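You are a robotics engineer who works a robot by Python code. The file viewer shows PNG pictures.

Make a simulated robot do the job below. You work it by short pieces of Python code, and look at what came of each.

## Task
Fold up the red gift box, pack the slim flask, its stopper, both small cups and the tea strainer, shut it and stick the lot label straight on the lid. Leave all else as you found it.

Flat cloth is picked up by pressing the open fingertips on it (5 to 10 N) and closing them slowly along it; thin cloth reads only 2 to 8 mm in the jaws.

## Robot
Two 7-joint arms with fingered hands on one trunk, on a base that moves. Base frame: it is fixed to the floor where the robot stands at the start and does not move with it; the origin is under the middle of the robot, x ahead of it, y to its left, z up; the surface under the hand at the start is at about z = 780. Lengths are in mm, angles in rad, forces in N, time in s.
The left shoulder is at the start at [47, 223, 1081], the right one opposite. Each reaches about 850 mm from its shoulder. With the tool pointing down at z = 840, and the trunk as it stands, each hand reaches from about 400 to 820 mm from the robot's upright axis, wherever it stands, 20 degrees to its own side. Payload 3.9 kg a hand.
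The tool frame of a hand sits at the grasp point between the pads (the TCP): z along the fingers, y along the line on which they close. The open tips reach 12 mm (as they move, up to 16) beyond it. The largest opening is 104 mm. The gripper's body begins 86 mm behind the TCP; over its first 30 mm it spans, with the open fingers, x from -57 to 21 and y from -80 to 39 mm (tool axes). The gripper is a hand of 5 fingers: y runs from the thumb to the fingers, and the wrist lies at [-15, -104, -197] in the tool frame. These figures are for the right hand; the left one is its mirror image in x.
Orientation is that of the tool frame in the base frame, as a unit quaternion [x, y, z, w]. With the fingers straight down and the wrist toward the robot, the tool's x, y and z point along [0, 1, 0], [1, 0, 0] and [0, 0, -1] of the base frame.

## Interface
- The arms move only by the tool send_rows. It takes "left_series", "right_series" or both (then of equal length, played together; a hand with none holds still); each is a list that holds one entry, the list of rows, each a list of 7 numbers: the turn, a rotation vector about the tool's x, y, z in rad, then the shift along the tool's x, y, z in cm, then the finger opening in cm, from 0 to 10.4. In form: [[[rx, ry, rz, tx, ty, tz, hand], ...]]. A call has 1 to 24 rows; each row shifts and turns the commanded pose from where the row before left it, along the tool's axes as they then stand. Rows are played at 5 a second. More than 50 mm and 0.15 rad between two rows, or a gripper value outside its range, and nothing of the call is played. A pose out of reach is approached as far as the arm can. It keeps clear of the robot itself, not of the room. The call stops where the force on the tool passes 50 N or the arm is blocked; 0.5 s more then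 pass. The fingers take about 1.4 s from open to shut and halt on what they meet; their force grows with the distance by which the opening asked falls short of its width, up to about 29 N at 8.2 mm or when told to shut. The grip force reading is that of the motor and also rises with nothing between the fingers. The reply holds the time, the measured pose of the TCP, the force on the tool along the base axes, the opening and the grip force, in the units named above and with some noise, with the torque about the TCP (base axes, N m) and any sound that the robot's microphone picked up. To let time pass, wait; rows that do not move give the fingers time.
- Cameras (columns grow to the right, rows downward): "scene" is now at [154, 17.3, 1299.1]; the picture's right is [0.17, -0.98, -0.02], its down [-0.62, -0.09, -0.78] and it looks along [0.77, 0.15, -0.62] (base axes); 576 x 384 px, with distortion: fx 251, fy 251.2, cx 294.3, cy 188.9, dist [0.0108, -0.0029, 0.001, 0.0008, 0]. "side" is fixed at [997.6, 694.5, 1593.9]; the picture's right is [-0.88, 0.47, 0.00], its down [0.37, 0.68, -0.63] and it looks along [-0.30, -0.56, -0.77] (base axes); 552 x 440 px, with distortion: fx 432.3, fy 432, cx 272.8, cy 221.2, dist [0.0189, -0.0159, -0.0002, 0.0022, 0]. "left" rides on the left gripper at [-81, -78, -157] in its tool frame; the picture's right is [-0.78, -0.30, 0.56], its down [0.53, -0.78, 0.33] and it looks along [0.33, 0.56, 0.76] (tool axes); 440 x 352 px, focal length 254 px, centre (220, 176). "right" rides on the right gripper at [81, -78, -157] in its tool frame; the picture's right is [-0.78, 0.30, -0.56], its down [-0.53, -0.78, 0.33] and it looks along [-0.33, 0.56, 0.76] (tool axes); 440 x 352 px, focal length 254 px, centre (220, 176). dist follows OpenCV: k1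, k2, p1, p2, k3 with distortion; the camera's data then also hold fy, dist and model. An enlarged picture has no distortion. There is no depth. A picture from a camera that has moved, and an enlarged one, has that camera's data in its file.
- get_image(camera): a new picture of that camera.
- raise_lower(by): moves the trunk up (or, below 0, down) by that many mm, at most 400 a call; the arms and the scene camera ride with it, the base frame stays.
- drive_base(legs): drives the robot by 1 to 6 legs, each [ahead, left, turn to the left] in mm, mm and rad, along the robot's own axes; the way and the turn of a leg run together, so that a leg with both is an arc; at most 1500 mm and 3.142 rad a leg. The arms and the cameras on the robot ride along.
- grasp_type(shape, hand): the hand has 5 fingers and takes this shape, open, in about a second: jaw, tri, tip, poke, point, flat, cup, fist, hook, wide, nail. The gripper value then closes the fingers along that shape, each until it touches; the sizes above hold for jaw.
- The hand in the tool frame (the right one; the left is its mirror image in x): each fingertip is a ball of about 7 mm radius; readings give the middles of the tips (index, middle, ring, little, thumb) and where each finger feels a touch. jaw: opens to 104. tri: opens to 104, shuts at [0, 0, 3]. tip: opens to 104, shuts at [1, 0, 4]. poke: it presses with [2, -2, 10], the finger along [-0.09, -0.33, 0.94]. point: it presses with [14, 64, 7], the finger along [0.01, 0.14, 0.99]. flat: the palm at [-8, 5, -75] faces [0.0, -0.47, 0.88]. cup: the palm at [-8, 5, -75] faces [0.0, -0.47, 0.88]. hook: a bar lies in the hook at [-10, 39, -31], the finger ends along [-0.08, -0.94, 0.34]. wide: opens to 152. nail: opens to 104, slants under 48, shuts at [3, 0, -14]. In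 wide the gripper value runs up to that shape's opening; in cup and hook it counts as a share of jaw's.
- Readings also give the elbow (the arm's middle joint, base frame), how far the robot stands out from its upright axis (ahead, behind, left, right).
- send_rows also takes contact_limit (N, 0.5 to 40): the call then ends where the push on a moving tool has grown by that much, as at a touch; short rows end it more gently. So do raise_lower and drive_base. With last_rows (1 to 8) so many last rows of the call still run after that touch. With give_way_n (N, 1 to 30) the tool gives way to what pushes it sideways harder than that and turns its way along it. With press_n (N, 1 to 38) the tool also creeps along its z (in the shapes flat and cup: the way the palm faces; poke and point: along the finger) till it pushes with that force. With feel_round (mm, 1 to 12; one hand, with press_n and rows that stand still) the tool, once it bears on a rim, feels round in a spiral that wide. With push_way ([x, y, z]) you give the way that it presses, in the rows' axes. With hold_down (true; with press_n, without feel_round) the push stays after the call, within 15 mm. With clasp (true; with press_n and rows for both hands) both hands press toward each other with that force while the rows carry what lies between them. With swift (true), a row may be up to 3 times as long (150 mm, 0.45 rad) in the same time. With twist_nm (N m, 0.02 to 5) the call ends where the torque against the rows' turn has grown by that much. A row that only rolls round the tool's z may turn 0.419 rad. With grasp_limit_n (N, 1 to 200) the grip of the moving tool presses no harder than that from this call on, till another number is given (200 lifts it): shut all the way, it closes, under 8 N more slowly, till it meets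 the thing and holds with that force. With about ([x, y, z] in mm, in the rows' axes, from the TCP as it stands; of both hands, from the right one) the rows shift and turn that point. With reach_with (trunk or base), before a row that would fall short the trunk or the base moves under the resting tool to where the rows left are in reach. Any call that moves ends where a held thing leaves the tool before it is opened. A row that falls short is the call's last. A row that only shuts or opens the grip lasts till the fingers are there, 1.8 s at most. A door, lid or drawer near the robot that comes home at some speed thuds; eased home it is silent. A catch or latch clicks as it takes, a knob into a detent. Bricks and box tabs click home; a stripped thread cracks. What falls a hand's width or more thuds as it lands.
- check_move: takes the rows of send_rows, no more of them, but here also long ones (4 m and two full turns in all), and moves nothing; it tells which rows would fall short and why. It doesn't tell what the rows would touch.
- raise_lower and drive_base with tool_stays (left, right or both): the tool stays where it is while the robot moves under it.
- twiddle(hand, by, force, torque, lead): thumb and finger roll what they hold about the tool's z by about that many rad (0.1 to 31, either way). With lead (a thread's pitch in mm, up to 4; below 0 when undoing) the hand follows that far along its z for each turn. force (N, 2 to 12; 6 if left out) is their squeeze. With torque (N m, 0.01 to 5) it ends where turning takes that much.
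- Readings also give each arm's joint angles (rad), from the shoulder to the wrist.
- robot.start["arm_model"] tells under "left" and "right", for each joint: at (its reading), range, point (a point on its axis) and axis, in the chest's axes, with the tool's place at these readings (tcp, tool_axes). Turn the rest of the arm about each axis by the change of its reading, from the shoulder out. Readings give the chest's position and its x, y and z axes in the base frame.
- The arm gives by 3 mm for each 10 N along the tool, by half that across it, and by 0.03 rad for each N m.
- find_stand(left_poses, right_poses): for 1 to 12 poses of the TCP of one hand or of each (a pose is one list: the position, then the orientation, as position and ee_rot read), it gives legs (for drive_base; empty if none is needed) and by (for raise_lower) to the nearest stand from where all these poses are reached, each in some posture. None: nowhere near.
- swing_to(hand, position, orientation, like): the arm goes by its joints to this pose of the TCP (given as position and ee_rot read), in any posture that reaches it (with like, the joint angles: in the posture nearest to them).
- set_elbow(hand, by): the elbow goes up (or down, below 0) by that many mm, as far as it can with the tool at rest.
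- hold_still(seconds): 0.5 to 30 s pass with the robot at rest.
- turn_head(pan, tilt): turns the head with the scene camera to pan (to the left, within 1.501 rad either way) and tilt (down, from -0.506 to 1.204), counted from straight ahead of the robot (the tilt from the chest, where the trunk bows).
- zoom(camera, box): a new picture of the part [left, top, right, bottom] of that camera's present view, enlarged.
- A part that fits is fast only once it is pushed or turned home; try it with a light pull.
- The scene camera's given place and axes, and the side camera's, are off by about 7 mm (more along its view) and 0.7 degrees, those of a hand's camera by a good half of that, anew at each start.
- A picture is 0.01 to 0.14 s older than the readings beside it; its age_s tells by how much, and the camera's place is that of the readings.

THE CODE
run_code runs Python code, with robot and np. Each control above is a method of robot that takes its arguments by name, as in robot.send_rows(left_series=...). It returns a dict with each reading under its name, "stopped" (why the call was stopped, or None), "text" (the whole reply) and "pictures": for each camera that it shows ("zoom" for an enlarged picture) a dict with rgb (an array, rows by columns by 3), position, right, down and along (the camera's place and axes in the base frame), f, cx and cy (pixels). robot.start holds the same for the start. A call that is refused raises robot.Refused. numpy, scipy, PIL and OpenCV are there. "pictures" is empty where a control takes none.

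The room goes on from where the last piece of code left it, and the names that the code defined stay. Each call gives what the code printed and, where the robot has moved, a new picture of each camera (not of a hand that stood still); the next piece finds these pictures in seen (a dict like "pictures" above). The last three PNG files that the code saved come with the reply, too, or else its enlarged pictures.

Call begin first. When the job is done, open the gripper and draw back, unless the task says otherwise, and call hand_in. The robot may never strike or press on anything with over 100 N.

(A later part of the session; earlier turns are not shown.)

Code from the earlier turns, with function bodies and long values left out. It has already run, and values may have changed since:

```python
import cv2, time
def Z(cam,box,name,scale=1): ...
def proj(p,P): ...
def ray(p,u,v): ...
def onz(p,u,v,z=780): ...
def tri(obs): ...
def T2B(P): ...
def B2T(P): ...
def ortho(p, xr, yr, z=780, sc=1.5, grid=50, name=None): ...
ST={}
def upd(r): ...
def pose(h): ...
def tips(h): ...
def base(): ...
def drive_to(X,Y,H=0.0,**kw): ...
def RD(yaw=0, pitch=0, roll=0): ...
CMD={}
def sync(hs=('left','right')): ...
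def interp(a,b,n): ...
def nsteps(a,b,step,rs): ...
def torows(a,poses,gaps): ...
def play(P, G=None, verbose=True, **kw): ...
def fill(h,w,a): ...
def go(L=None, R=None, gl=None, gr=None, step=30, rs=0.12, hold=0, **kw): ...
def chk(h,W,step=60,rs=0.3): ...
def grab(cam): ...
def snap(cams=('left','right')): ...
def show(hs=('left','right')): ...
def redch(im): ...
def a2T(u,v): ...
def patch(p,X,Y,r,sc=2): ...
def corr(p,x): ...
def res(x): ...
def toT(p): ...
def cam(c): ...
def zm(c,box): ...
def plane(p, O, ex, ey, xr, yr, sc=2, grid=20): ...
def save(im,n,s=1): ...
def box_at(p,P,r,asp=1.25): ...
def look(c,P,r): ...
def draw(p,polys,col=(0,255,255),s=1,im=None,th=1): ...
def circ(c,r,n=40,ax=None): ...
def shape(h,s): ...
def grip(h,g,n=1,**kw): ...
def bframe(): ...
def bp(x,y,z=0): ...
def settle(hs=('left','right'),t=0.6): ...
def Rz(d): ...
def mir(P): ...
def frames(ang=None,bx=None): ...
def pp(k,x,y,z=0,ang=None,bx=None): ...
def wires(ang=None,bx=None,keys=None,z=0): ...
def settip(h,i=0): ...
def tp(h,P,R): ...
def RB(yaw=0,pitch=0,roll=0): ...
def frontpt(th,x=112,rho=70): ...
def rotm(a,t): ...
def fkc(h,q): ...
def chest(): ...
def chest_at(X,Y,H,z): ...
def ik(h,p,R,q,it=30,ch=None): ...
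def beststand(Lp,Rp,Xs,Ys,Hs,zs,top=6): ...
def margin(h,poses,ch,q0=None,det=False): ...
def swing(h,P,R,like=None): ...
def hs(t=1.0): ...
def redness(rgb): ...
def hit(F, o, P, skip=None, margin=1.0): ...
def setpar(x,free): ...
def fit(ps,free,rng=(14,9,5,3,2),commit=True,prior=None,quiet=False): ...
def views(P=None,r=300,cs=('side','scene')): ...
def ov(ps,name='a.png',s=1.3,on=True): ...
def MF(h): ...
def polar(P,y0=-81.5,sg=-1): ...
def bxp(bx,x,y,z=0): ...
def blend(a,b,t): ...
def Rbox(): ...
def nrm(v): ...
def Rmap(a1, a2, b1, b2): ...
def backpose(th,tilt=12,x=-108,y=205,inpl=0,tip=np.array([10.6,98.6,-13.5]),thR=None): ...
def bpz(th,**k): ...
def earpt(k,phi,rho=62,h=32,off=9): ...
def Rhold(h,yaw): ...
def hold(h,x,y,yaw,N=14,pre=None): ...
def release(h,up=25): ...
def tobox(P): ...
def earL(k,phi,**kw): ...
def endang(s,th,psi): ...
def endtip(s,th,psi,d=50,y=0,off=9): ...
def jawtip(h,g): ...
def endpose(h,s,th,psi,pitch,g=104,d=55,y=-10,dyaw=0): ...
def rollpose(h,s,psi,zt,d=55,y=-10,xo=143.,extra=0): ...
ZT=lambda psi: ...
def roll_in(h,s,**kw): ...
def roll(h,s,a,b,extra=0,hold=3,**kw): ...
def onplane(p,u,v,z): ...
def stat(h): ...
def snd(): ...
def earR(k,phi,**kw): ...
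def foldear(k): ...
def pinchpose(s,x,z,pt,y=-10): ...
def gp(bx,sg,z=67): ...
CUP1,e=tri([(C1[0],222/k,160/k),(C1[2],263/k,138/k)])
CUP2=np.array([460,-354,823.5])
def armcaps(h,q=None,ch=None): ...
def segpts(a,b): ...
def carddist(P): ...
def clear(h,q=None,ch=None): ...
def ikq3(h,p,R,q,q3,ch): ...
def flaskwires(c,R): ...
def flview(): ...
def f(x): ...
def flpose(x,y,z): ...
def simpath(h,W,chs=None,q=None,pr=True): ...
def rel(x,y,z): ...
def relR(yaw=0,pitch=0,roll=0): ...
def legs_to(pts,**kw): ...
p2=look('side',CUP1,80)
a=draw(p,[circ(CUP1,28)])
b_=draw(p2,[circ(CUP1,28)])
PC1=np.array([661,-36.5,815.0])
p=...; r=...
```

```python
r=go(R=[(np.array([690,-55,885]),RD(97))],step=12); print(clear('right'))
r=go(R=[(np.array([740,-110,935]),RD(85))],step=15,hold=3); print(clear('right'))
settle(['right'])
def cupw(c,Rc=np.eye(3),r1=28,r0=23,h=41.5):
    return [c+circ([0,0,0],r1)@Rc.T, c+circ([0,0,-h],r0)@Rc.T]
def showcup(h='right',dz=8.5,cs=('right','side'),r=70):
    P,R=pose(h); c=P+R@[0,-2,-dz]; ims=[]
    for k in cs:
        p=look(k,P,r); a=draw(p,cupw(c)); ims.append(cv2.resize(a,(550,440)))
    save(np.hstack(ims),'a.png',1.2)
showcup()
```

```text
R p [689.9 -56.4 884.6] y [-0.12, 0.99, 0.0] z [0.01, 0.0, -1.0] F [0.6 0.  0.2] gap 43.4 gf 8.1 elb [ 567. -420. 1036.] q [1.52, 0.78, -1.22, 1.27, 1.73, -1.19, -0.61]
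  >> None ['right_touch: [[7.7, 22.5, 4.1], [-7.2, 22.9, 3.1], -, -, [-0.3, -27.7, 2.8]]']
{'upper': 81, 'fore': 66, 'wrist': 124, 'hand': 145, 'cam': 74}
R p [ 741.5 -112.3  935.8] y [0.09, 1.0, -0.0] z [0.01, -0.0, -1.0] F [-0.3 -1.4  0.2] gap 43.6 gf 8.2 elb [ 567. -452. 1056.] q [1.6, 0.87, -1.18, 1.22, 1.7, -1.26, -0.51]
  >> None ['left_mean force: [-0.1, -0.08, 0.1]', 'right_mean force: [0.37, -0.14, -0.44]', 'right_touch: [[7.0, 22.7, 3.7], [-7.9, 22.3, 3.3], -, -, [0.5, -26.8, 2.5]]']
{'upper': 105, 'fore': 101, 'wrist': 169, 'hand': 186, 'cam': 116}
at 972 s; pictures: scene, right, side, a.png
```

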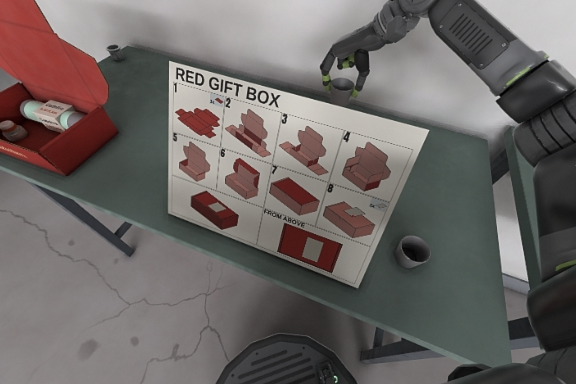

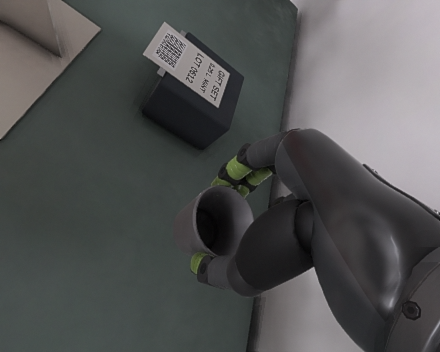

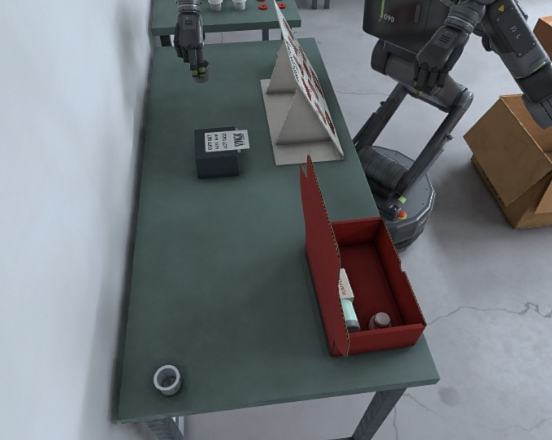

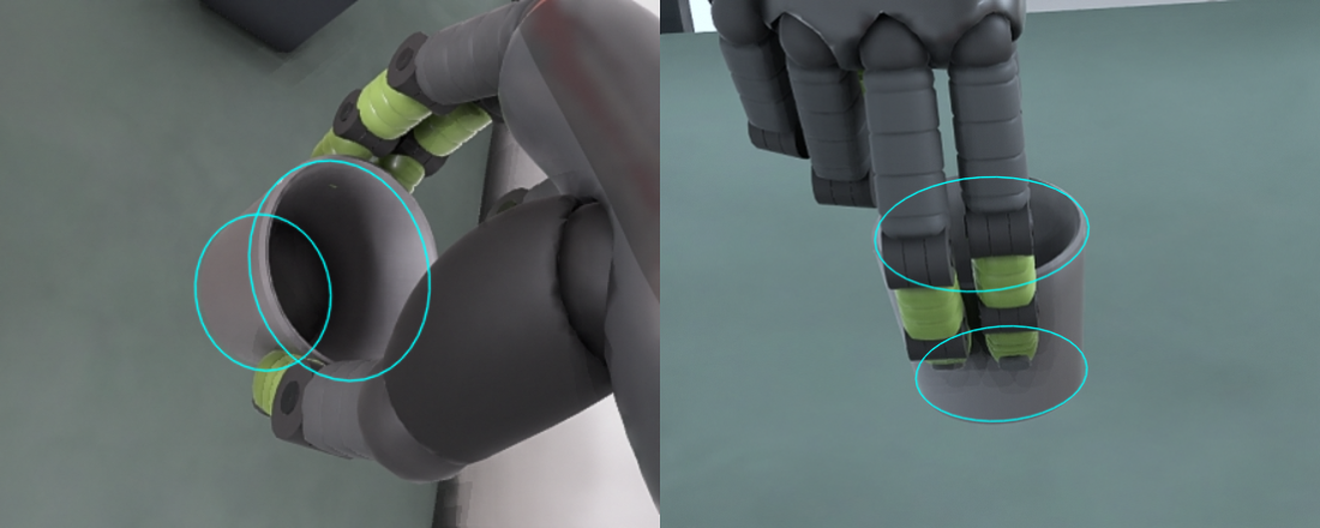

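```python
r=go(R=[(np.array([750,-170,1020]),RD(65))],step=25); print(clear('right'))
upd(robot.raise_lower(by=135)); settle(); show(); print(chest()[0],clear('right'))
r=go(R=[(np.array([720,-190,1170]),RD(55)),(rel(445,-243,1170),relR())],step=30,hold=2); print(clear('right'))
if ST['right_finger_gap']>35 and pose('left')[0][2]>1140:
    legs_to([(0,250,0),(-160,720,0)])
    upd(robot.turn_head(pan=-0.2,tilt=0.85)); show()
```

```text
R p [ 751.7 -171.6 1020.9] y [0.42, 0.91, 0.01] z [0.0, 0.01, -1.0] F [-0.2  0.2 -1. ] gap 43.1 gf 8.2 elb [ 556. -495. 1092.] q [1.78, 1.01, -1.19, 1.37, 1.59, -1.36, -0.11]
  >> None ['right_touch: [[7.0, 22.8, 3.9], [-7.6, 22.9, 2.7], -, -, [0.4, -27.8, 1.9]]']
{'upper': 142, 'fore': 144, 'wrist': 192, 'hand': 203, 'cam': 156}
L p [ 235.8  200.5 1161.9] y [0.78, 0.63, 0.01] z [0.01, 0.0, -1.0] F [-0.1 -0.1  0.1] gap 0.0 gf 0.1 elb [ -55.  247. 1154.] q [1.22, 0.9, -0.54, 2.16, 1.14, -1.96, 0.86]
R p [ 747.9 -168.6 1155.2] y [0.42, 0.91, 0.01] z [0.0, 0.01, -1.0] F [-0.4 -0.1 -0.1] gap 43.1 gf 7.7 elb [ 541. -456. 1186.] q [1.4, 0.8, -0.7, 1.21, 1.28, -1.55, -0.21]
  >> None ['left_mean force: [0.04, 0.03, 0.05]', 'right_mean force: [-0.01, -0.03, -0.43]', 'right_touch: [[7.7, 23.7, 3.8], [-8.0, 23.2, 3.8], -, -, [-0.2, -28.1, 2.8]]']
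[  47.4 -274.4 1214.6] {'upper': 164, 'fore': 177, 'wrist': 299, 'hand': 263, 'cam': 268}
R p [ 563.7 -172.1 1171.8] y [0.79, 0.62, -0.0] z [0.0, -0.01, -1.0] F [ 0.2  0.4 -0.7] gap 43.1 gf 7.8 elb [ 535. -497. 1198.] q [1.46, 0.93, -0.86, 2.05, 1.21, -1.81, 0.91]
  >> None ['left_mean force: [0.26, -0.13, 0.1]', 'right_mean force: [-0.36, -0.24, -0.43]', 'right_touch: [[7.1, 22.9, 4.0], [-7.8, 22.9, 3.6], -, -, [-0.6, -27.4, 1.8]]']
{'upper': 201, 'fore': 202, 'wrist': 257, 'hand': 169, 'cam': 264}
base [-16.5 256.5   0. ] None
base [-160.1  720.     0. ] None
L p [ 254.9  974.8 1161.2] y [1.0, 0.01, 0.01] z [0.01, -0.0, -1.0] F [0.  0.2 0. ] gap 0.0 gf 0.0 elb [  56. 1192. 1151.] q [1.22, 0.89, -0.54, 2.15, 1.14, -1.97, 0.86]
R p [ 282.9  480.1 1170. ] y [1.0, 0.0, -0.0] z [-0.0, -0.0, -1.0] F [-0.3 -0.6  0.2] gap 43.1 gf 7.8 elb [  61.  245. 1202.] q [1.46, 0.93, -0.86, 2.05, 1.21, -1.81, 0.91]
  >> None ['right_touch: [[7.4, 22.6, 3.9], [-7.7, 24.6, 3.0], -, -, [-0.4, -26.8, 1.1]]']
at 989 s; pictures: scene, right, left, side
```

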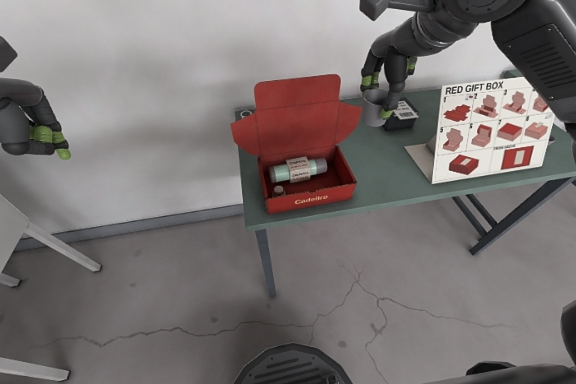

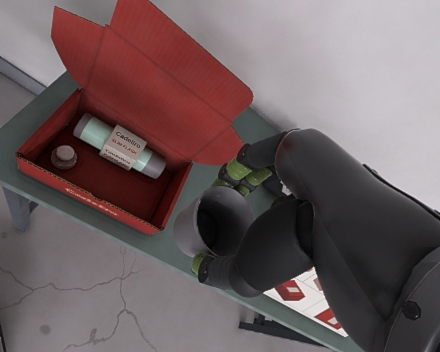

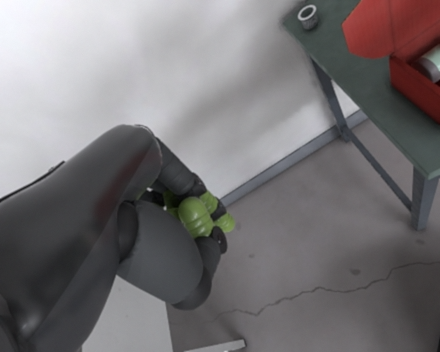

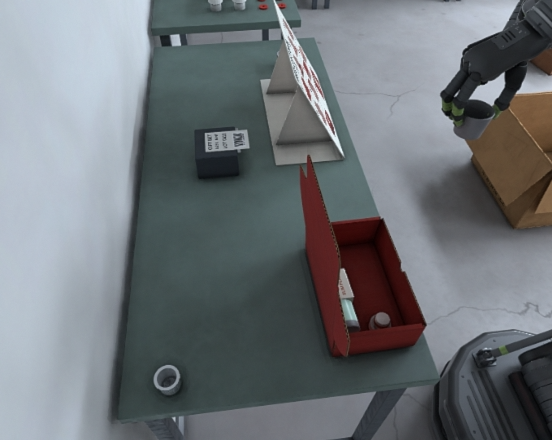

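```python
W=[(bp(0,-80,330),RB(20)),(bp(-35,-31,200),RB(40))]
r=chk('right',W+[(bp(-35,-31,33),RB(40))])
r=go(R=W,step=30,hold=2)
settle(['right'])
r=go(R=[(bp(-35,-31,125),RB(40))],step=20,hold=2)
print(tobox(pose('right')[0]))
showcup(r=90)
```

```text
right every row is in reach
right fingertips at the last pose, as now bent (base frame): [[617.0, 424.0, 814.0], [625.0, 407.0, 814.0], [600.0, 381.0, 884.0], [602.0, 369.0, 888.0], [564.0, 395.0, 815.0]]
R p [409.1 594.6 982.2] y [0.75, 0.66, 0.0] z [0.0, 0.0, -1.0] F [0.1 0.8 0.3] gap 43.1 gf 7.6 elb [ 113.  323. 1112.] q [1.17, 0.61, -1.03, 1.51, 1.17, -1.18, 0.05]
  >> None ['left_mean force: [-0.36, -0.14, 0.09]', 'right_mean force: [0.65, -0.05, -0.54]', 'right_touch: [[7.8, 23.0, 4.4], [-8.6, 23.7, 3.4], -, -, [0.5, -26.8, 1.9]]']
R p [403.2 595.2 912.3] y [0.75, 0.66, 0.0] z [0.0, 0.0, -1.0] F [-0.  -1.  -0.8] gap 43.1 gf 7.8 elb [  97.  327. 1082.] q [1.05, 0.6, -1.05, 1.48, 1.11, -1.06, 0.01]
  >> None ['left_mean force: [-0.24, 0.25, -0.01]', 'right_mean force: [0.1, 0.16, -0.63]', 'right_touch: [[7.4, 23.5, 4.3], [-8.0, 23.7, 3.2], -, -, [0.4, -26.2, 2.8]]']
[-35.6 -34.3 127.4]
at 994 s; pictures: scene, right, side, a.png
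```

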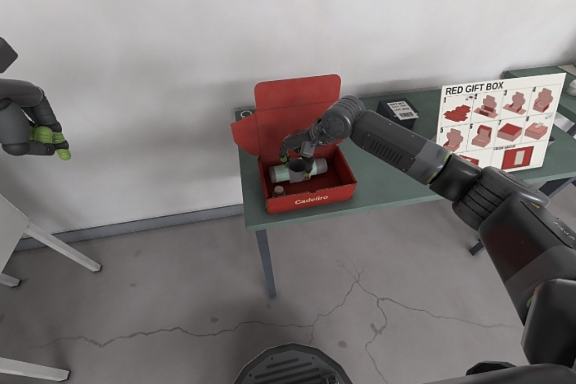

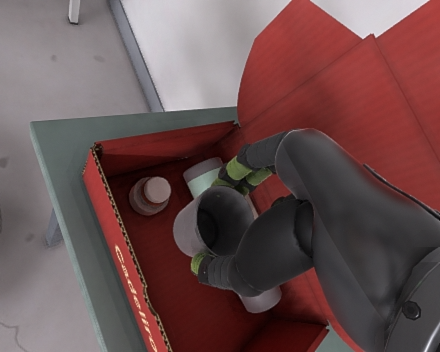

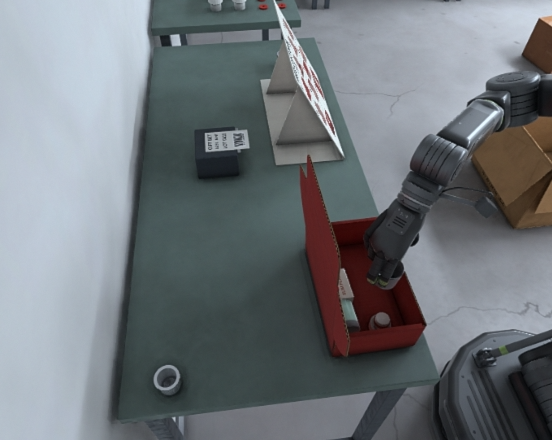

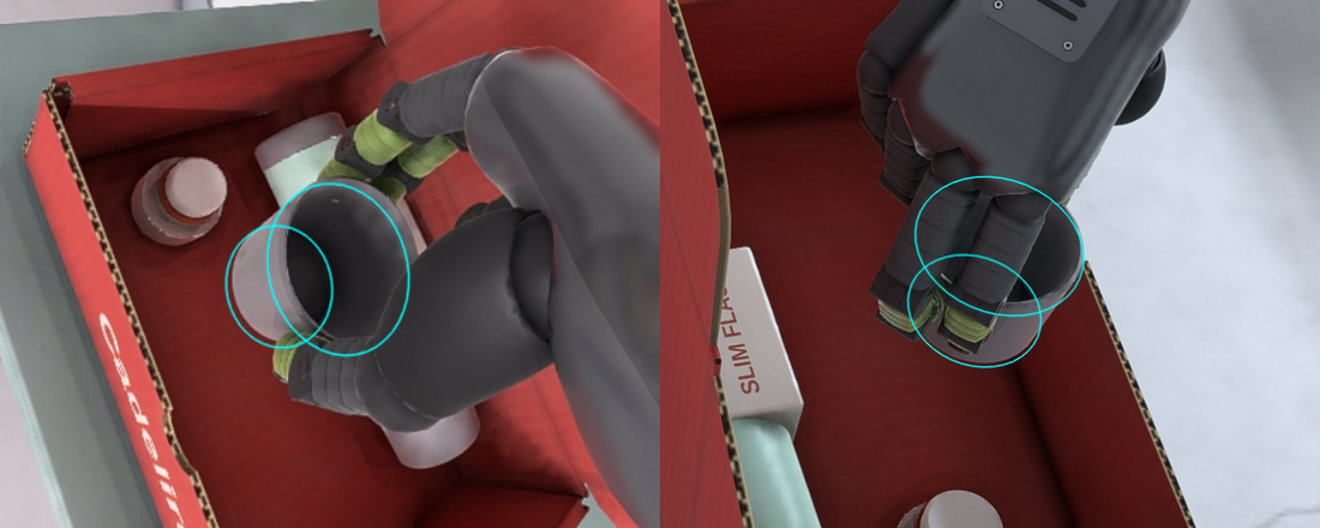

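```python
settle(['right'])
r=go(R=[(bp(-35,-30,46),RB(40))],step=10,hold=1,contact_limit=2.5)
print(tobox(pose('right')[0]))
if not r['stopped']:
    r=go(R=[(bp(-35,-30,31),RB(40))],step=2,hold=2,contact_limit=1.8)
settle(['right']); print(tobox(pose('right')[0]),MF('right'),ST['right_ft_torque'])
showcup(r=110)
```

```text
R p [409.  592.2 831.1] y [0.75, 0.66, -0.0] z [-0.0, -0.0, -1.0] F [-0.4 -0.1 -0.1] gap 43.4 gf 8.5 elb [  88.  338. 1048.] q [0.94, 0.55, -1.08, 1.34, 1.07, -0.9, -0.08]
  >> None ['right_touch: [[7.9, 23.2, 3.3], [-8.4, 23.6, 3.1], -, -, [-0.3, -27.0, 1.6]]']
[-32.5 -28.6  46.2]
R p [407.1 594.3 816.6] y [0.75, 0.66, -0.0] z [-0.0, -0.0, -1.0] F [ 0.7 -0.1  0.7] gap 43.8 gf 8.0 elb [  89.  343. 1048.] q [0.94, 0.54, -1.11, 1.31, 1.07, -0.87, -0.09]
  >> stopped in row 10 (right hand): the force on the tool changed by as much as was asked; the commanded pose now lies on the row's line, as far along as the tool got ['left_mean force: [-0.55, -0.06, -0.06]', 'right_mean force: [-0.01, 0.19, 1.11]', 'right_touch: [[9.3, 22.8, 3.7], [-7.9, 23.7, 3.2], -, -, [0.4, -26.3, 1.7]]', "stopped in row 10 (right hand): the force on the tool changed by as much as was asked; the commanded pose now lies on the row's line, as far along as the tool got"]
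[-34.6 -30.5  31.7] [0.3, 0.1, 0.4] [0.03, -0.04, -0.02]
at 1002 s; pictures: scene, right, side, a.png
```

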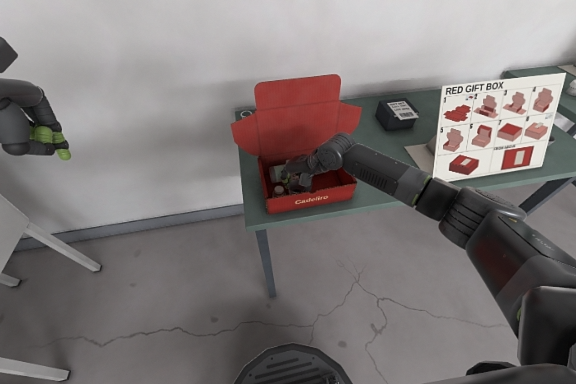

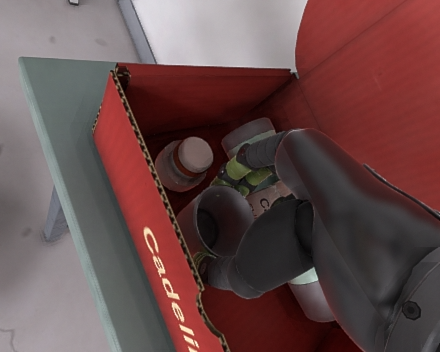

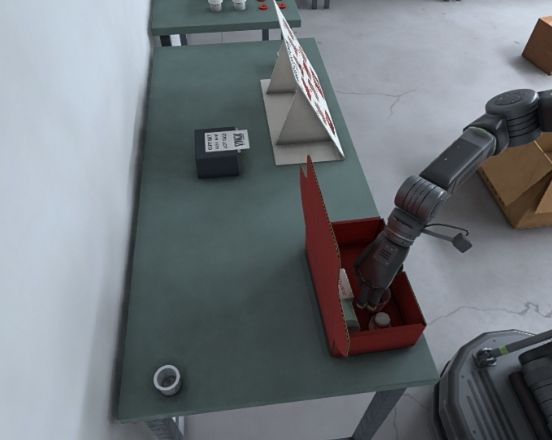

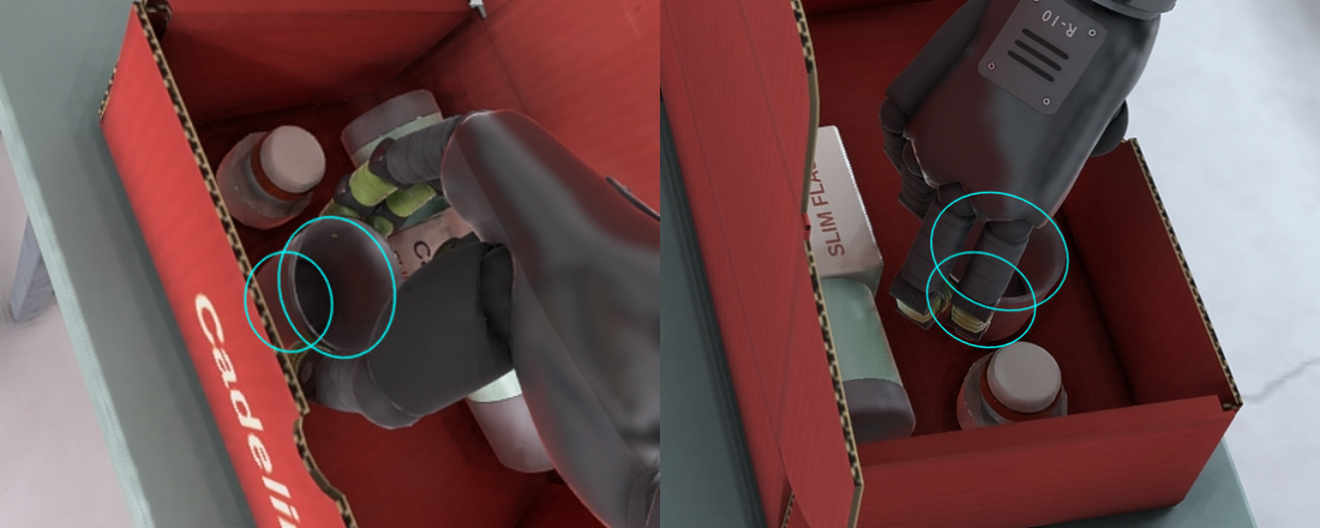

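```python
r=grip('right',57,n=3)
p0=CMD['right'][0].copy()
r=go(R=[(p0+[0,0,30],RB(40))],step=5,contact_limit=3)
if not r['stopped']:
    r=go(R=[(p0+[0,0,130],RB(40))],step=20)
    r=go(R=[(bp(0,-90,320),RB(20))],step=30)
views(bp(0,0,50),170)
```

```text
R p [407.1 594.2 816.4] y [0.75, 0.66, -0.0] z [-0.0, -0.0, -1.0] F [ 0.2  0.4 -0.4] gap 56.8 gf 0.1 elb [  89.  343. 1048.] q [0.94, 0.54, -1.11, 1.31, 1.07, -0.87, -0.09]
  >> None ['left_mean force: [-0.12, 0.07, -0.06]', 'right_mean force: [0.07, 0.06, 0.26]']
R p [409.4 592.  847.3] y [0.75, 0.66, -0.0] z [-0.0, -0.0, -1.0] F [ 0.2  0.2 -0.1] gap 56.8 gf 0.1 elb [  91.  337. 1054.] q [0.97, 0.56, -1.09, 1.36, 1.08, -0.93, -0.06]
R p [407.1 594.7 946.5] y [0.75, 0.66, -0.0] z [-0.0, -0.0, -1.0] F [0.2 0.1 0.8] gap 56.8 gf 0.0 elb [ 107.  326. 1091.] q [1.11, 0.6, -1.03, 1.49, 1.14, -1.13, 0.02]
R p [ 348.2  559.9 1107.5] y [0.93, 0.37, 0.0] z [0.0, -0.0, -1.0] F [-0.5 -0.1 -0.4] gap 56.8 gf 0.1 elb [ 100.  290. 1161.] q [1.34, 0.74, -0.93, 1.85, 1.13, -1.53, 0.57]
at 1008 s; pictures: scene, right, side, 1069_zoom.png, 1071_zoom.png
```

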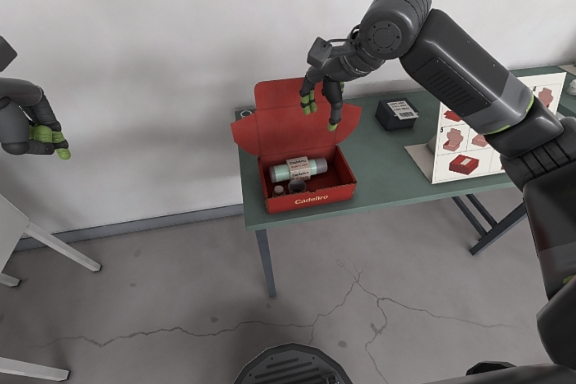

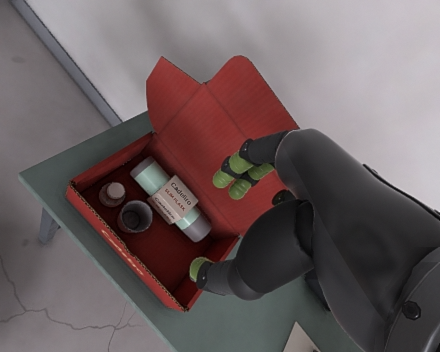

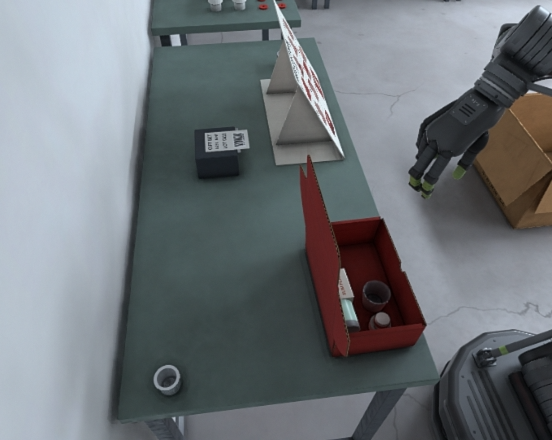

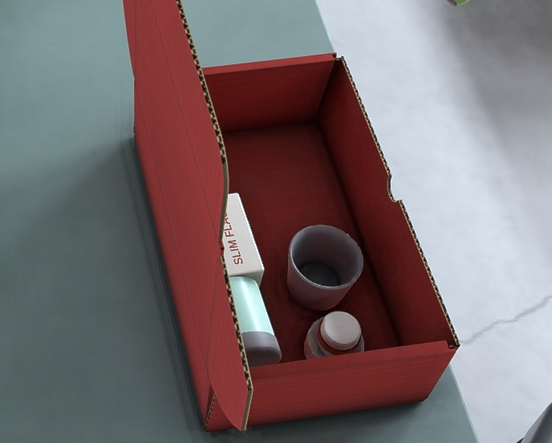

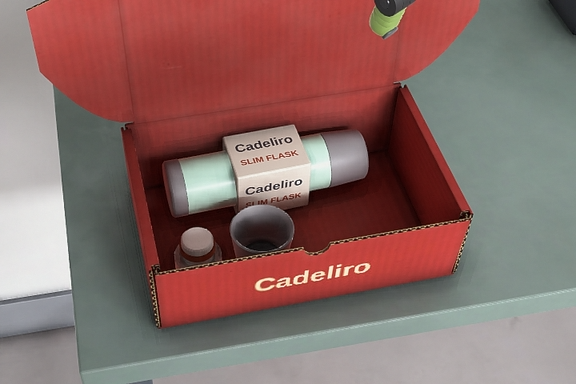

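```python
r=go(R=[(rel(445,-243,1165),relR())],gr=80,step=30)
legs_to([(-30,250,0),(-30,-150,0)])
upd(robot.turn_head(pan=-0.3,tilt=0.9)); show()
W=[(np.array([450,-370,1000]),RD(20)),(np.array([460,-354,870]),RD(20)),(np.array([460,-354,815]),RD(20))]
simpath('right',W); r=chk('right',W)
```

```text
R p [ 287.4  477.1 1164.9] y [1.0, -0.0, 0.0] z [0.0, 0.01, -1.0] F [ 1.   0.7 -0.2] gap 78.8 gf 0.0 elb [  59.  243. 1194.] q [1.42, 0.94, -0.84, 2.05, 1.18, -1.79, 0.9]
base [-30.2 251.2   0. ] None
base [ -37.  -142.7   -0. ] None
L p [ 385.2  111.1 1161.4] y [1.0, 0.0, 0.01] z [0.01, -0.0, -1.0] F [-0.   0.3 -0.6] gap 0.0 gf 0.0 elb [ 186.  330. 1154.] q [1.21, 0.9, -0.54, 2.16, 1.13, -1.96, 0.86]
R p [ 415.9 -387.2 1166. ] y [1.0, -0.01, 0.0] z [0.0, 0.01, -1.0] F [ 0.3  1.  -0.2] gap 78.8 gf 0.1 elb [ 187. -624. 1196.] q [1.42, 0.94, -0.84, 2.05, 1.18, -1.79, 0.9]
[ 450. -370. 1000.] err 0.0 mj 0.54 elb [ 152. -643. 1187.] {'upper': 459, 'fore': 214, 'wrist': 205, 'hand': 83, 'cam': 181}
[ 460. -354.  870.] err 0.0 mj 0.69 elb [ 160. -620. 1115.] {'upper': 423, 'fore': 141, 'wrist': 133, 'hand': 44, 'cam': 106}
[ 460. -354.  815.] err 0.0 mj 0.79 elb [ 157. -609. 1087.] {'upper': 410, 'fore': 122, 'wrist': 112, 'hand': 45, 'cam': 80}
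right every row is in reach
right fingertips at the last pose, as now bent (base frame): [[346.0, -489.0, 810.0], [345.0, -505.0, 810.0], [291.0, -521.0, 870.0], [290.0, -533.0, 876.0], [251.0, -495.0, 811.0]]
at 1018 s; pictures: scene, right, left, side
```

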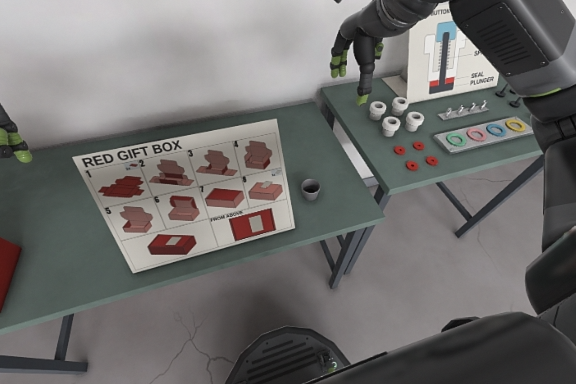

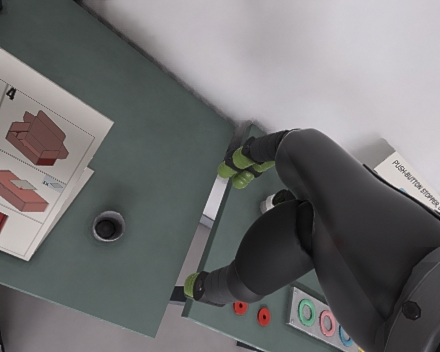

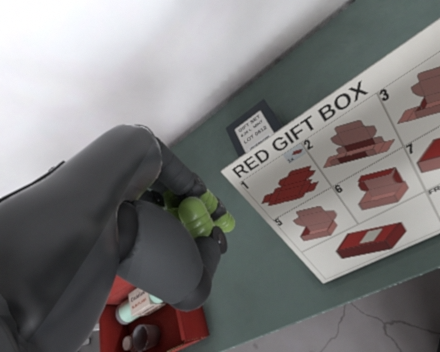

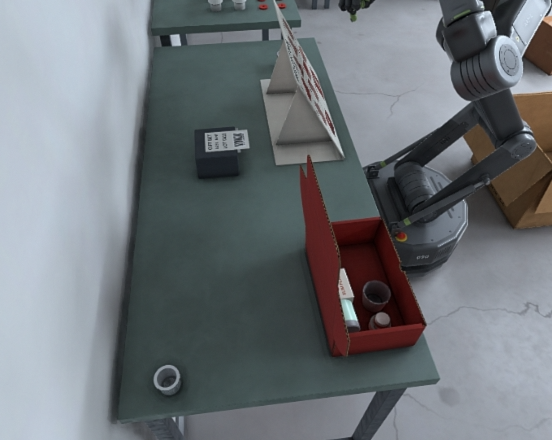

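```python
r=go(R=[(np.array([450,-375,1000]),RD(10)),(np.array([458,-360,900]),RD(10))],gr=78,step=25,hold=2); print(clear('right'))
settle(['right'])
p=look('right',CUP2,70); p2=look('scene',CUP2,70)
a=draw(p,cupw(CUP2)); b_=draw(p2,cupw(CUP2))
save(np.hstack([cv2.resize(a,(480,384)),b_]),'a.png',1.2)
```

```text
R p [ 455.9 -358.4  899. ] y [0.98, 0.17, -0.0] z [-0.0, -0.0, -1.0] F [-0.6  0.2  0.7] gap 77.9 gf 0.1 elb [ 147. -612. 1082.] q [0.88, 0.9, -1.06, 1.92, 0.72, -1.16, 0.79]
  >> None ['left_mean force: [0.06, 0.14, 0.63]', 'right_mean force: [0.25, -0.06, -0.11]']
{'upper': 415, 'fore': 153, 'wrist': 145, 'hand': 51, 'cam': 115}
at 1021 s; pictures: scene, right, side, a.png
```

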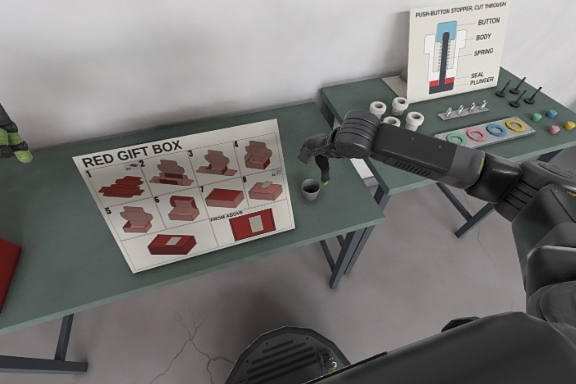

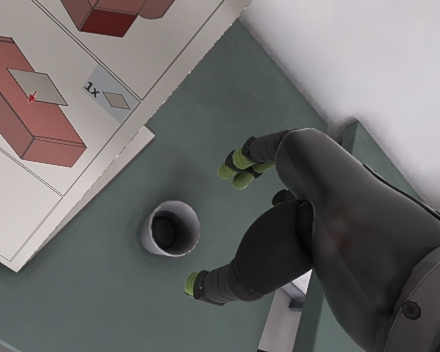

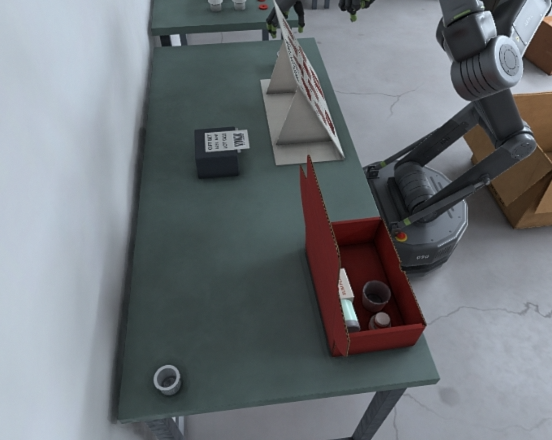

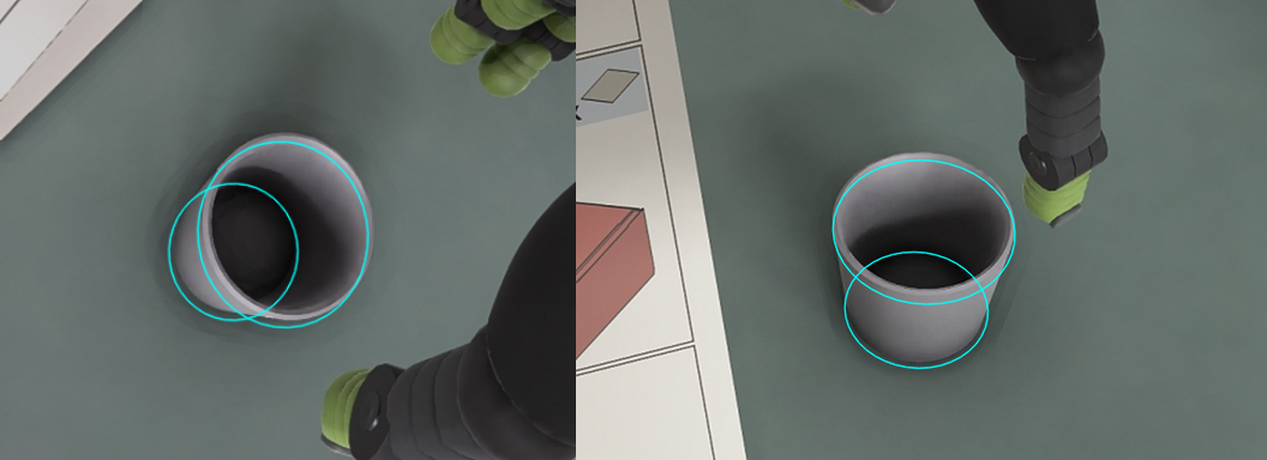

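```python
c0=proj(p,CUP2[None])[0][0]
CUP2=onplane(p,c0[0]+2.5,c0[1]-6.5,823.5); print(CUP2)
PC2=np.r_[CUP2[:2]+RD(10)[:2,1]*1.5,815.0]
r=go(R=[(PC2+[0,0,35],RD(10))],step=15,hold=2); settle(['right'])
r=go(R=[(PC2,RD(10))],step=10,hold=1,contact_limit=3); print(clear('right'))
if not r['stopped']:
    r=grip('right',0,n=3,grasp_limit_n=8)
    print(ST['right_fingertips'])
    r=go(R=[(PC2+[0,0,30],RD(10))],step=8,hold=3)
    showcup(cs=('right','scene'))
```

```text
[ 462.8 -353.4  823.5]
R p [ 464.  -354.6  850.1] y [0.98, 0.17, -0.0] z [-0.0, -0.0, -1.0] F [-0.1  0.1  0.7] gap 77.9 gf 0.0 elb [ 149. -603. 1067.] q [0.83, 0.86, -1.11, 1.82, 0.63, -1.06, 0.8]
  >> None ['left_mean force: [0.01, 0.36, -0.09]', 'right_mean force: [0.06, 0.21, -0.03]']
R p [ 466.1 -354.6  813.1] y [0.98, 0.17, -0.0] z [-0.0, -0.0, -1.0] F [-0.2  0.3 -0.1] gap 77.9 gf 0.0 elb [ 144. -594. 1051.] q [0.78, 0.83, -1.12, 1.74, 0.58, -0.99, 0.8]
{'upper': 394, 'fore': 112, 'wrist': 102, 'hand': 48, 'cam': 65}
R p [ 466.3 -354.6  813.4] y [0.98, 0.17, -0.0] z [-0.0, -0.0, -1.0] F [ 0.4  0.5 -0.6] gap 45.3 gf 8.1 elb [ 144. -594. 1051.] q [0.78, 0.83, -1.12, 1.74, 0.58, -0.99, 0.8]
  >> None ['left_mean force: [0.09, 0.24, -0.03]', 'right_mean force: [0.09, 0.09, -0.03]', 'right_touch: [[7.9, 23.8, 3.7], [-5.7, 23.6, 2.5], -, -, [0.1, -26.8, 2.7]]']
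[[9.4, 28.1, 4.5], [-8.2, 27.7, 2.7], [-24.7, -7.0, -58.2], [-35.5, -8.4, -65.1], [-0.3, -33.0, 2.5]]
R p [ 465.5 -353.3  843.4] y [0.98, 0.17, -0.0] z [-0.0, -0.0, -1.0] F [0.5 0.6 0.3] gap 43.7 gf 8.2 elb [ 151. -599. 1058.] q [0.81, 0.84, -1.1, 1.8, 0.62, -1.05, 0.79]
  >> None ['left_mean force: [0.16, -0.38, 0.11]', 'right_mean force: [-0.39, 0.26, -0.17]', 'right_touch: [[9.0, 24.4, 3.8], [-6.2, 21.9, 2.3], -, -, [0.5, -27.9, 2.3]]']
at 1029 s; pictures: scene, right, side, a.png
```

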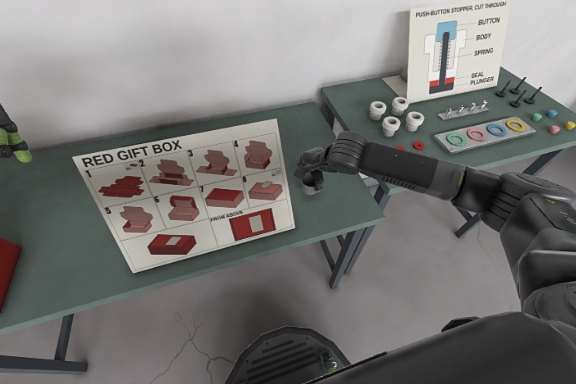

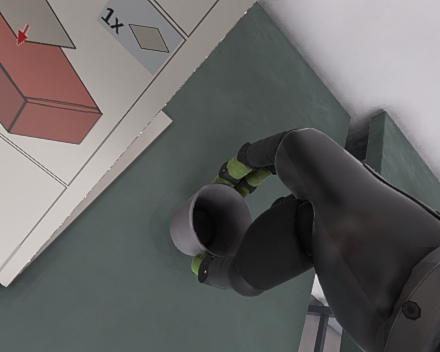

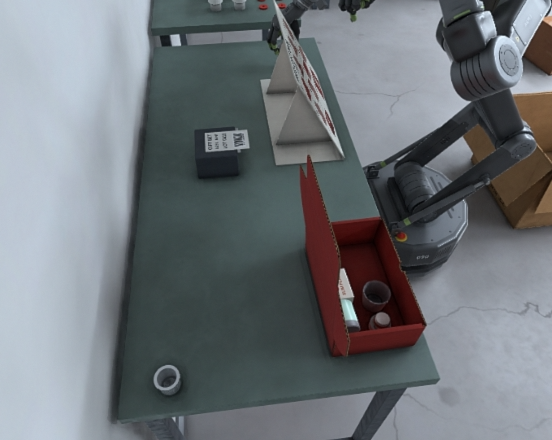

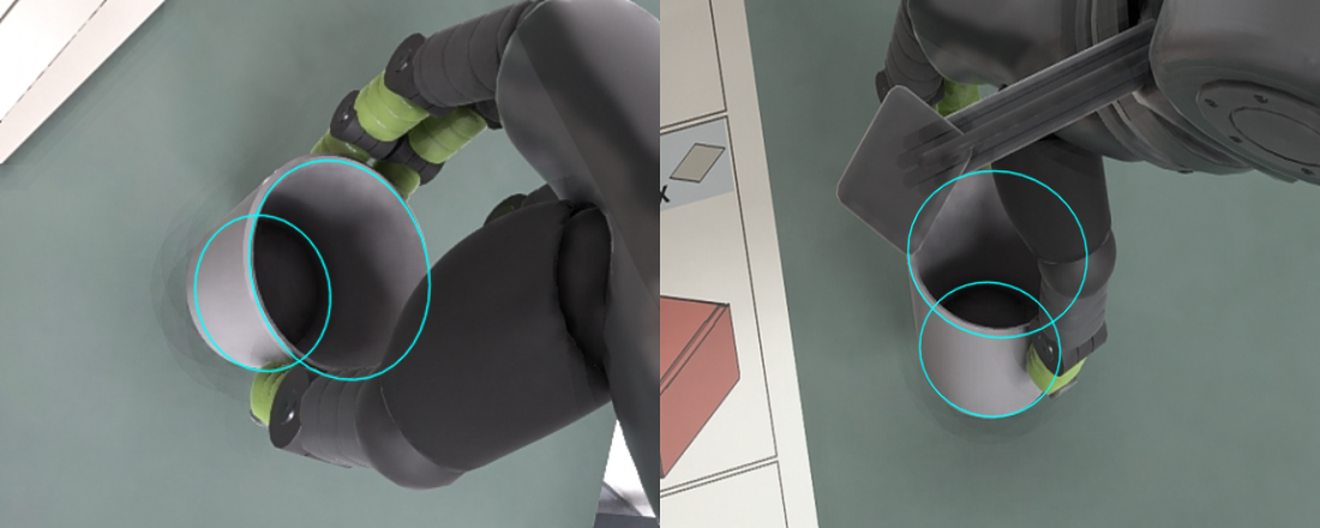

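```python
r=go(R=[(np.array([450,-375,1000]),RD(10)),(rel(445,-243,1172),relR())],step=25,hold=2); print(clear('right'))
if ST['right_finger_gap']>35 and pose('left')[0][2]>1140:
    legs_to([(-40,250,0),(-160,690,0)])
    upd(robot.turn_head(pan=-0.2,tilt=0.85)); show()
    W=[(bp(30,-80,330),RB(20)),(bp(33,-31,200),RB(42))]
    r=chk('right',W+[(bp(33,-31,33),RB(42))])
    r=go(R=W,step=30,hold=2)
    settle(['right'])
    r=go(R=[(bp(33,-31,125),RB(42))],step=20,hold=2)
    print(tobox(pose('right')[0]))
    showcup(r=110)
```

```text
R p [ 404.5 -388.6 1170.5] y [1.0, 0.0, 0.01] z [0.01, -0.0, -1.0] F [ 0.1 -0.3  0. ] gap 43.7 gf 8.2 elb [ 180. -622. 1194.] q [1.41, 0.95, -0.81, 2.08, 1.19, -1.81, 0.9]
  >> None ['left_mean force: [0.13, 0.09, 0.12]', 'right_mean force: [0.0, 0.11, -0.15]', 'right_touch: [[8.2, 23.5, 4.3], [-6.0, 21.3, 2.9], -, -, [0.1, -28.0, 2.2]]']
{'upper': 440, 'fore': 360, 'wrist': 347, 'hand': 223, 'cam': 317}
base [-37.  249.4  -0. ] None
base [-158.3  685.    -0. ] None
L p [ 266.2  935.4 1162.5] y [1.0, -0.01, 0.01] z [0.01, -0.0, -1.0] F [ 0.7 -0.4  0.4] gap 0.0 gf 0.0 elb [  69. 1155. 1156.] q [1.2, 0.9, -0.54, 2.16, 1.13, -1.96, 0.86]
R p [ 279.7  435.7 1169.1] y [1.0, -0.01, 0.01] z [0.01, -0.0, -1.0] F [ 0.5  0.9 -0.3] gap 43.7 gf 8.0 elb [  55.  200. 1194.] q [1.41, 0.94, -0.81, 2.08, 1.19, -1.81, 0.91]
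  >> None ['right_touch: [[7.3, 23.8, 3.7], [-6.5, 21.9, 3.2], -, -, [0.3, -27.9, 2.4]]']
right every row is in reach
right fingertips at the last pose, as now bent (base frame): [[596.0, 362.0, 814.0], [600.0, 345.0, 814.0], [577.0, 318.0, 883.0], [580.0, 306.0, 888.0], [542.0, 331.0, 815.0]]
R p [407.2 526.8 983.3] y [0.73, 0.68, 0.0] z [0.0, -0.0, -1.0] F [-0.   0.9  0.4] gap 43.7 gf 7.8 elb [  98.  271. 1109.] q [1.13, 0.66, -0.98, 1.52, 1.23, -1.19, -0.07]
  >> None ['left_mean force: [-0.08, -0.14, -0.08]', 'right_mean force: [0.23, 0.05, -0.56]', 'right_touch: [[7.6, 24.6, 4.4], [-7.4, 21.5, 3.2], -, -, [0.4, -27.0, 1.7]]']
R p [410.  527.4 908.7] y [0.73, 0.69, -0.0] z [-0.01, 0.0, -1.0] F [-0.2  0.3 -0.1] gap 43.9 gf 8.0 elb [  89.  279. 1077.] q [1.02, 0.62, -1.0, 1.44, 1.18, -1.06, -0.14]
  >> None ['left_mean force: [0.06, 0.01, -0.02]', 'right_mean force: [0.27, 0.0, -0.31]', 'right_touch: [[7.7, 23.5, 3.9], [-6.6, 22.4, 2.4], -, -, [0.9, -27.1, 2.2]]']
[ 32.4 -29.  123.8]
at 1045 s; pictures: scene, right, left, side, a.png
```

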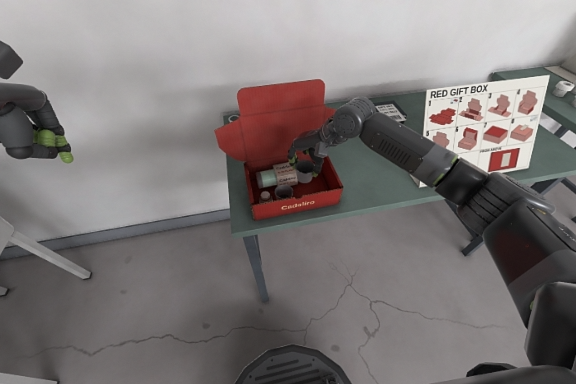

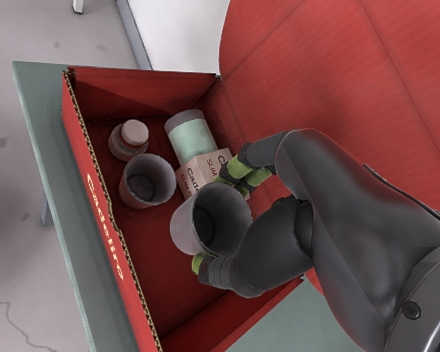

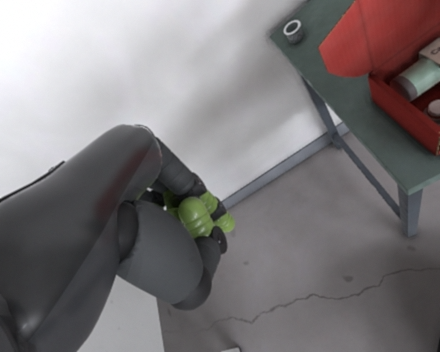

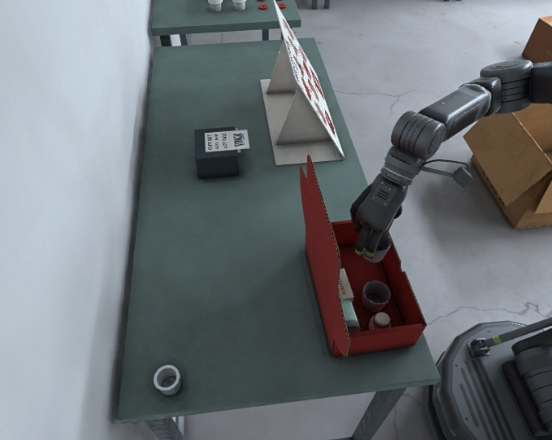

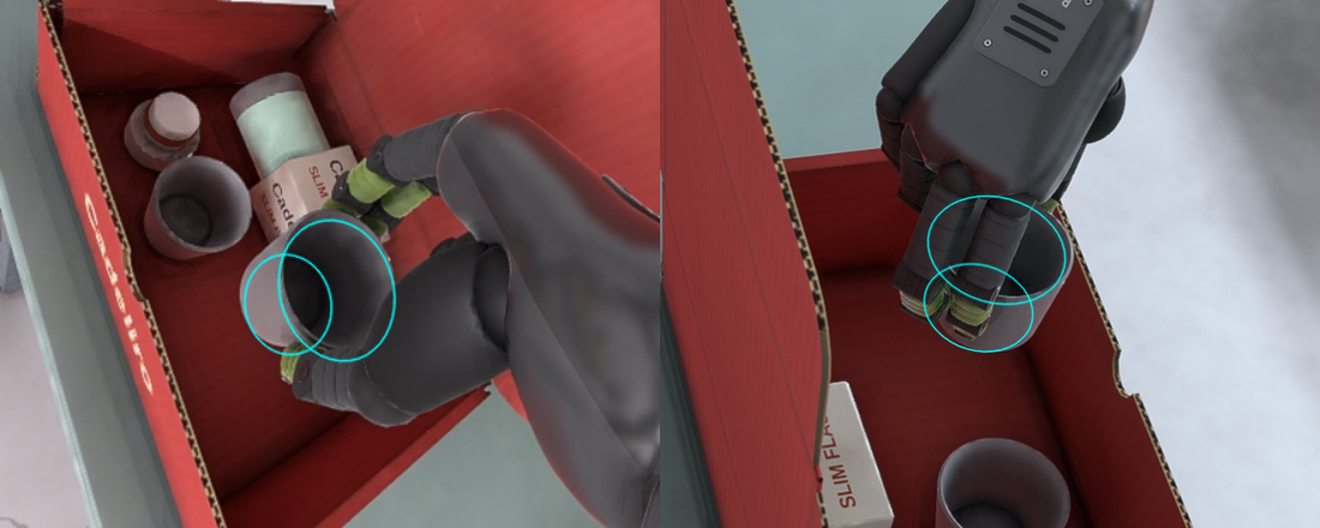

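```python
settle(['right'])
r=go(R=[(bp(32,-30,46),RB(42))],step=10,hold=1,contact_limit=2.5)
print(tobox(pose('right')[0]))
if not r['stopped']:
    settle(['right'])
    r=go(R=[(bp(32,-30,29),RB(42))],step=2,hold=2,contact_limit=1.8)
settle(['right']); print(tobox(pose('right')[0]),MF('right'),ST['right_ft_torque'])
showcup(r=110)
```

```text
R p [409.1 528.2 835.6] y [0.73, 0.69, -0.0] z [0.0, -0.0, -1.0] F [-0.1 -0.6 -0.4] gap 44.2 gf 7.5 elb [  81.  294. 1049.] q [0.91, 0.58, -1.02, 1.33, 1.14, -0.92, -0.22]
  >> None ['right_touch: [[9.0, 24.3, 3.4], [-5.8, 21.3, 3.3], -, -, [0.3, -26.9, 2.2]]']
[ 31.5 -30.   50.7]
R p [410.5 528.7 816. ] y [0.73, 0.68, 0.0] z [0.0, -0.0, -1.0] F [0.  0.2 1.3] gap 44.7 gf 8.0 elb [  79.  298. 1041.] q [0.89, 0.56, -1.02, 1.29, 1.13, -0.89, -0.24]
  >> stopped in row 11 (right hand): the force on the tool changed by as much as was asked; the commanded pose now lies on the row's line, as far along as the tool got ['right_touch: [[9.5, 24.4, 3.8], [-5.6, 22.4, 3.3], -, -, [1.0, -27.5, 1.6]]', "stopped in row 11 (right hand): the force on the tool changed by as much as was asked; the commanded pose now lies on the row's line, as far along as the tool got"]
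[ 31.1 -28.7  31.2] [-0.4, 0.1, 0.6] [-0.01, -0.04, -0.01]
at 1053 s; pictures: scene, right, side, a.png
```

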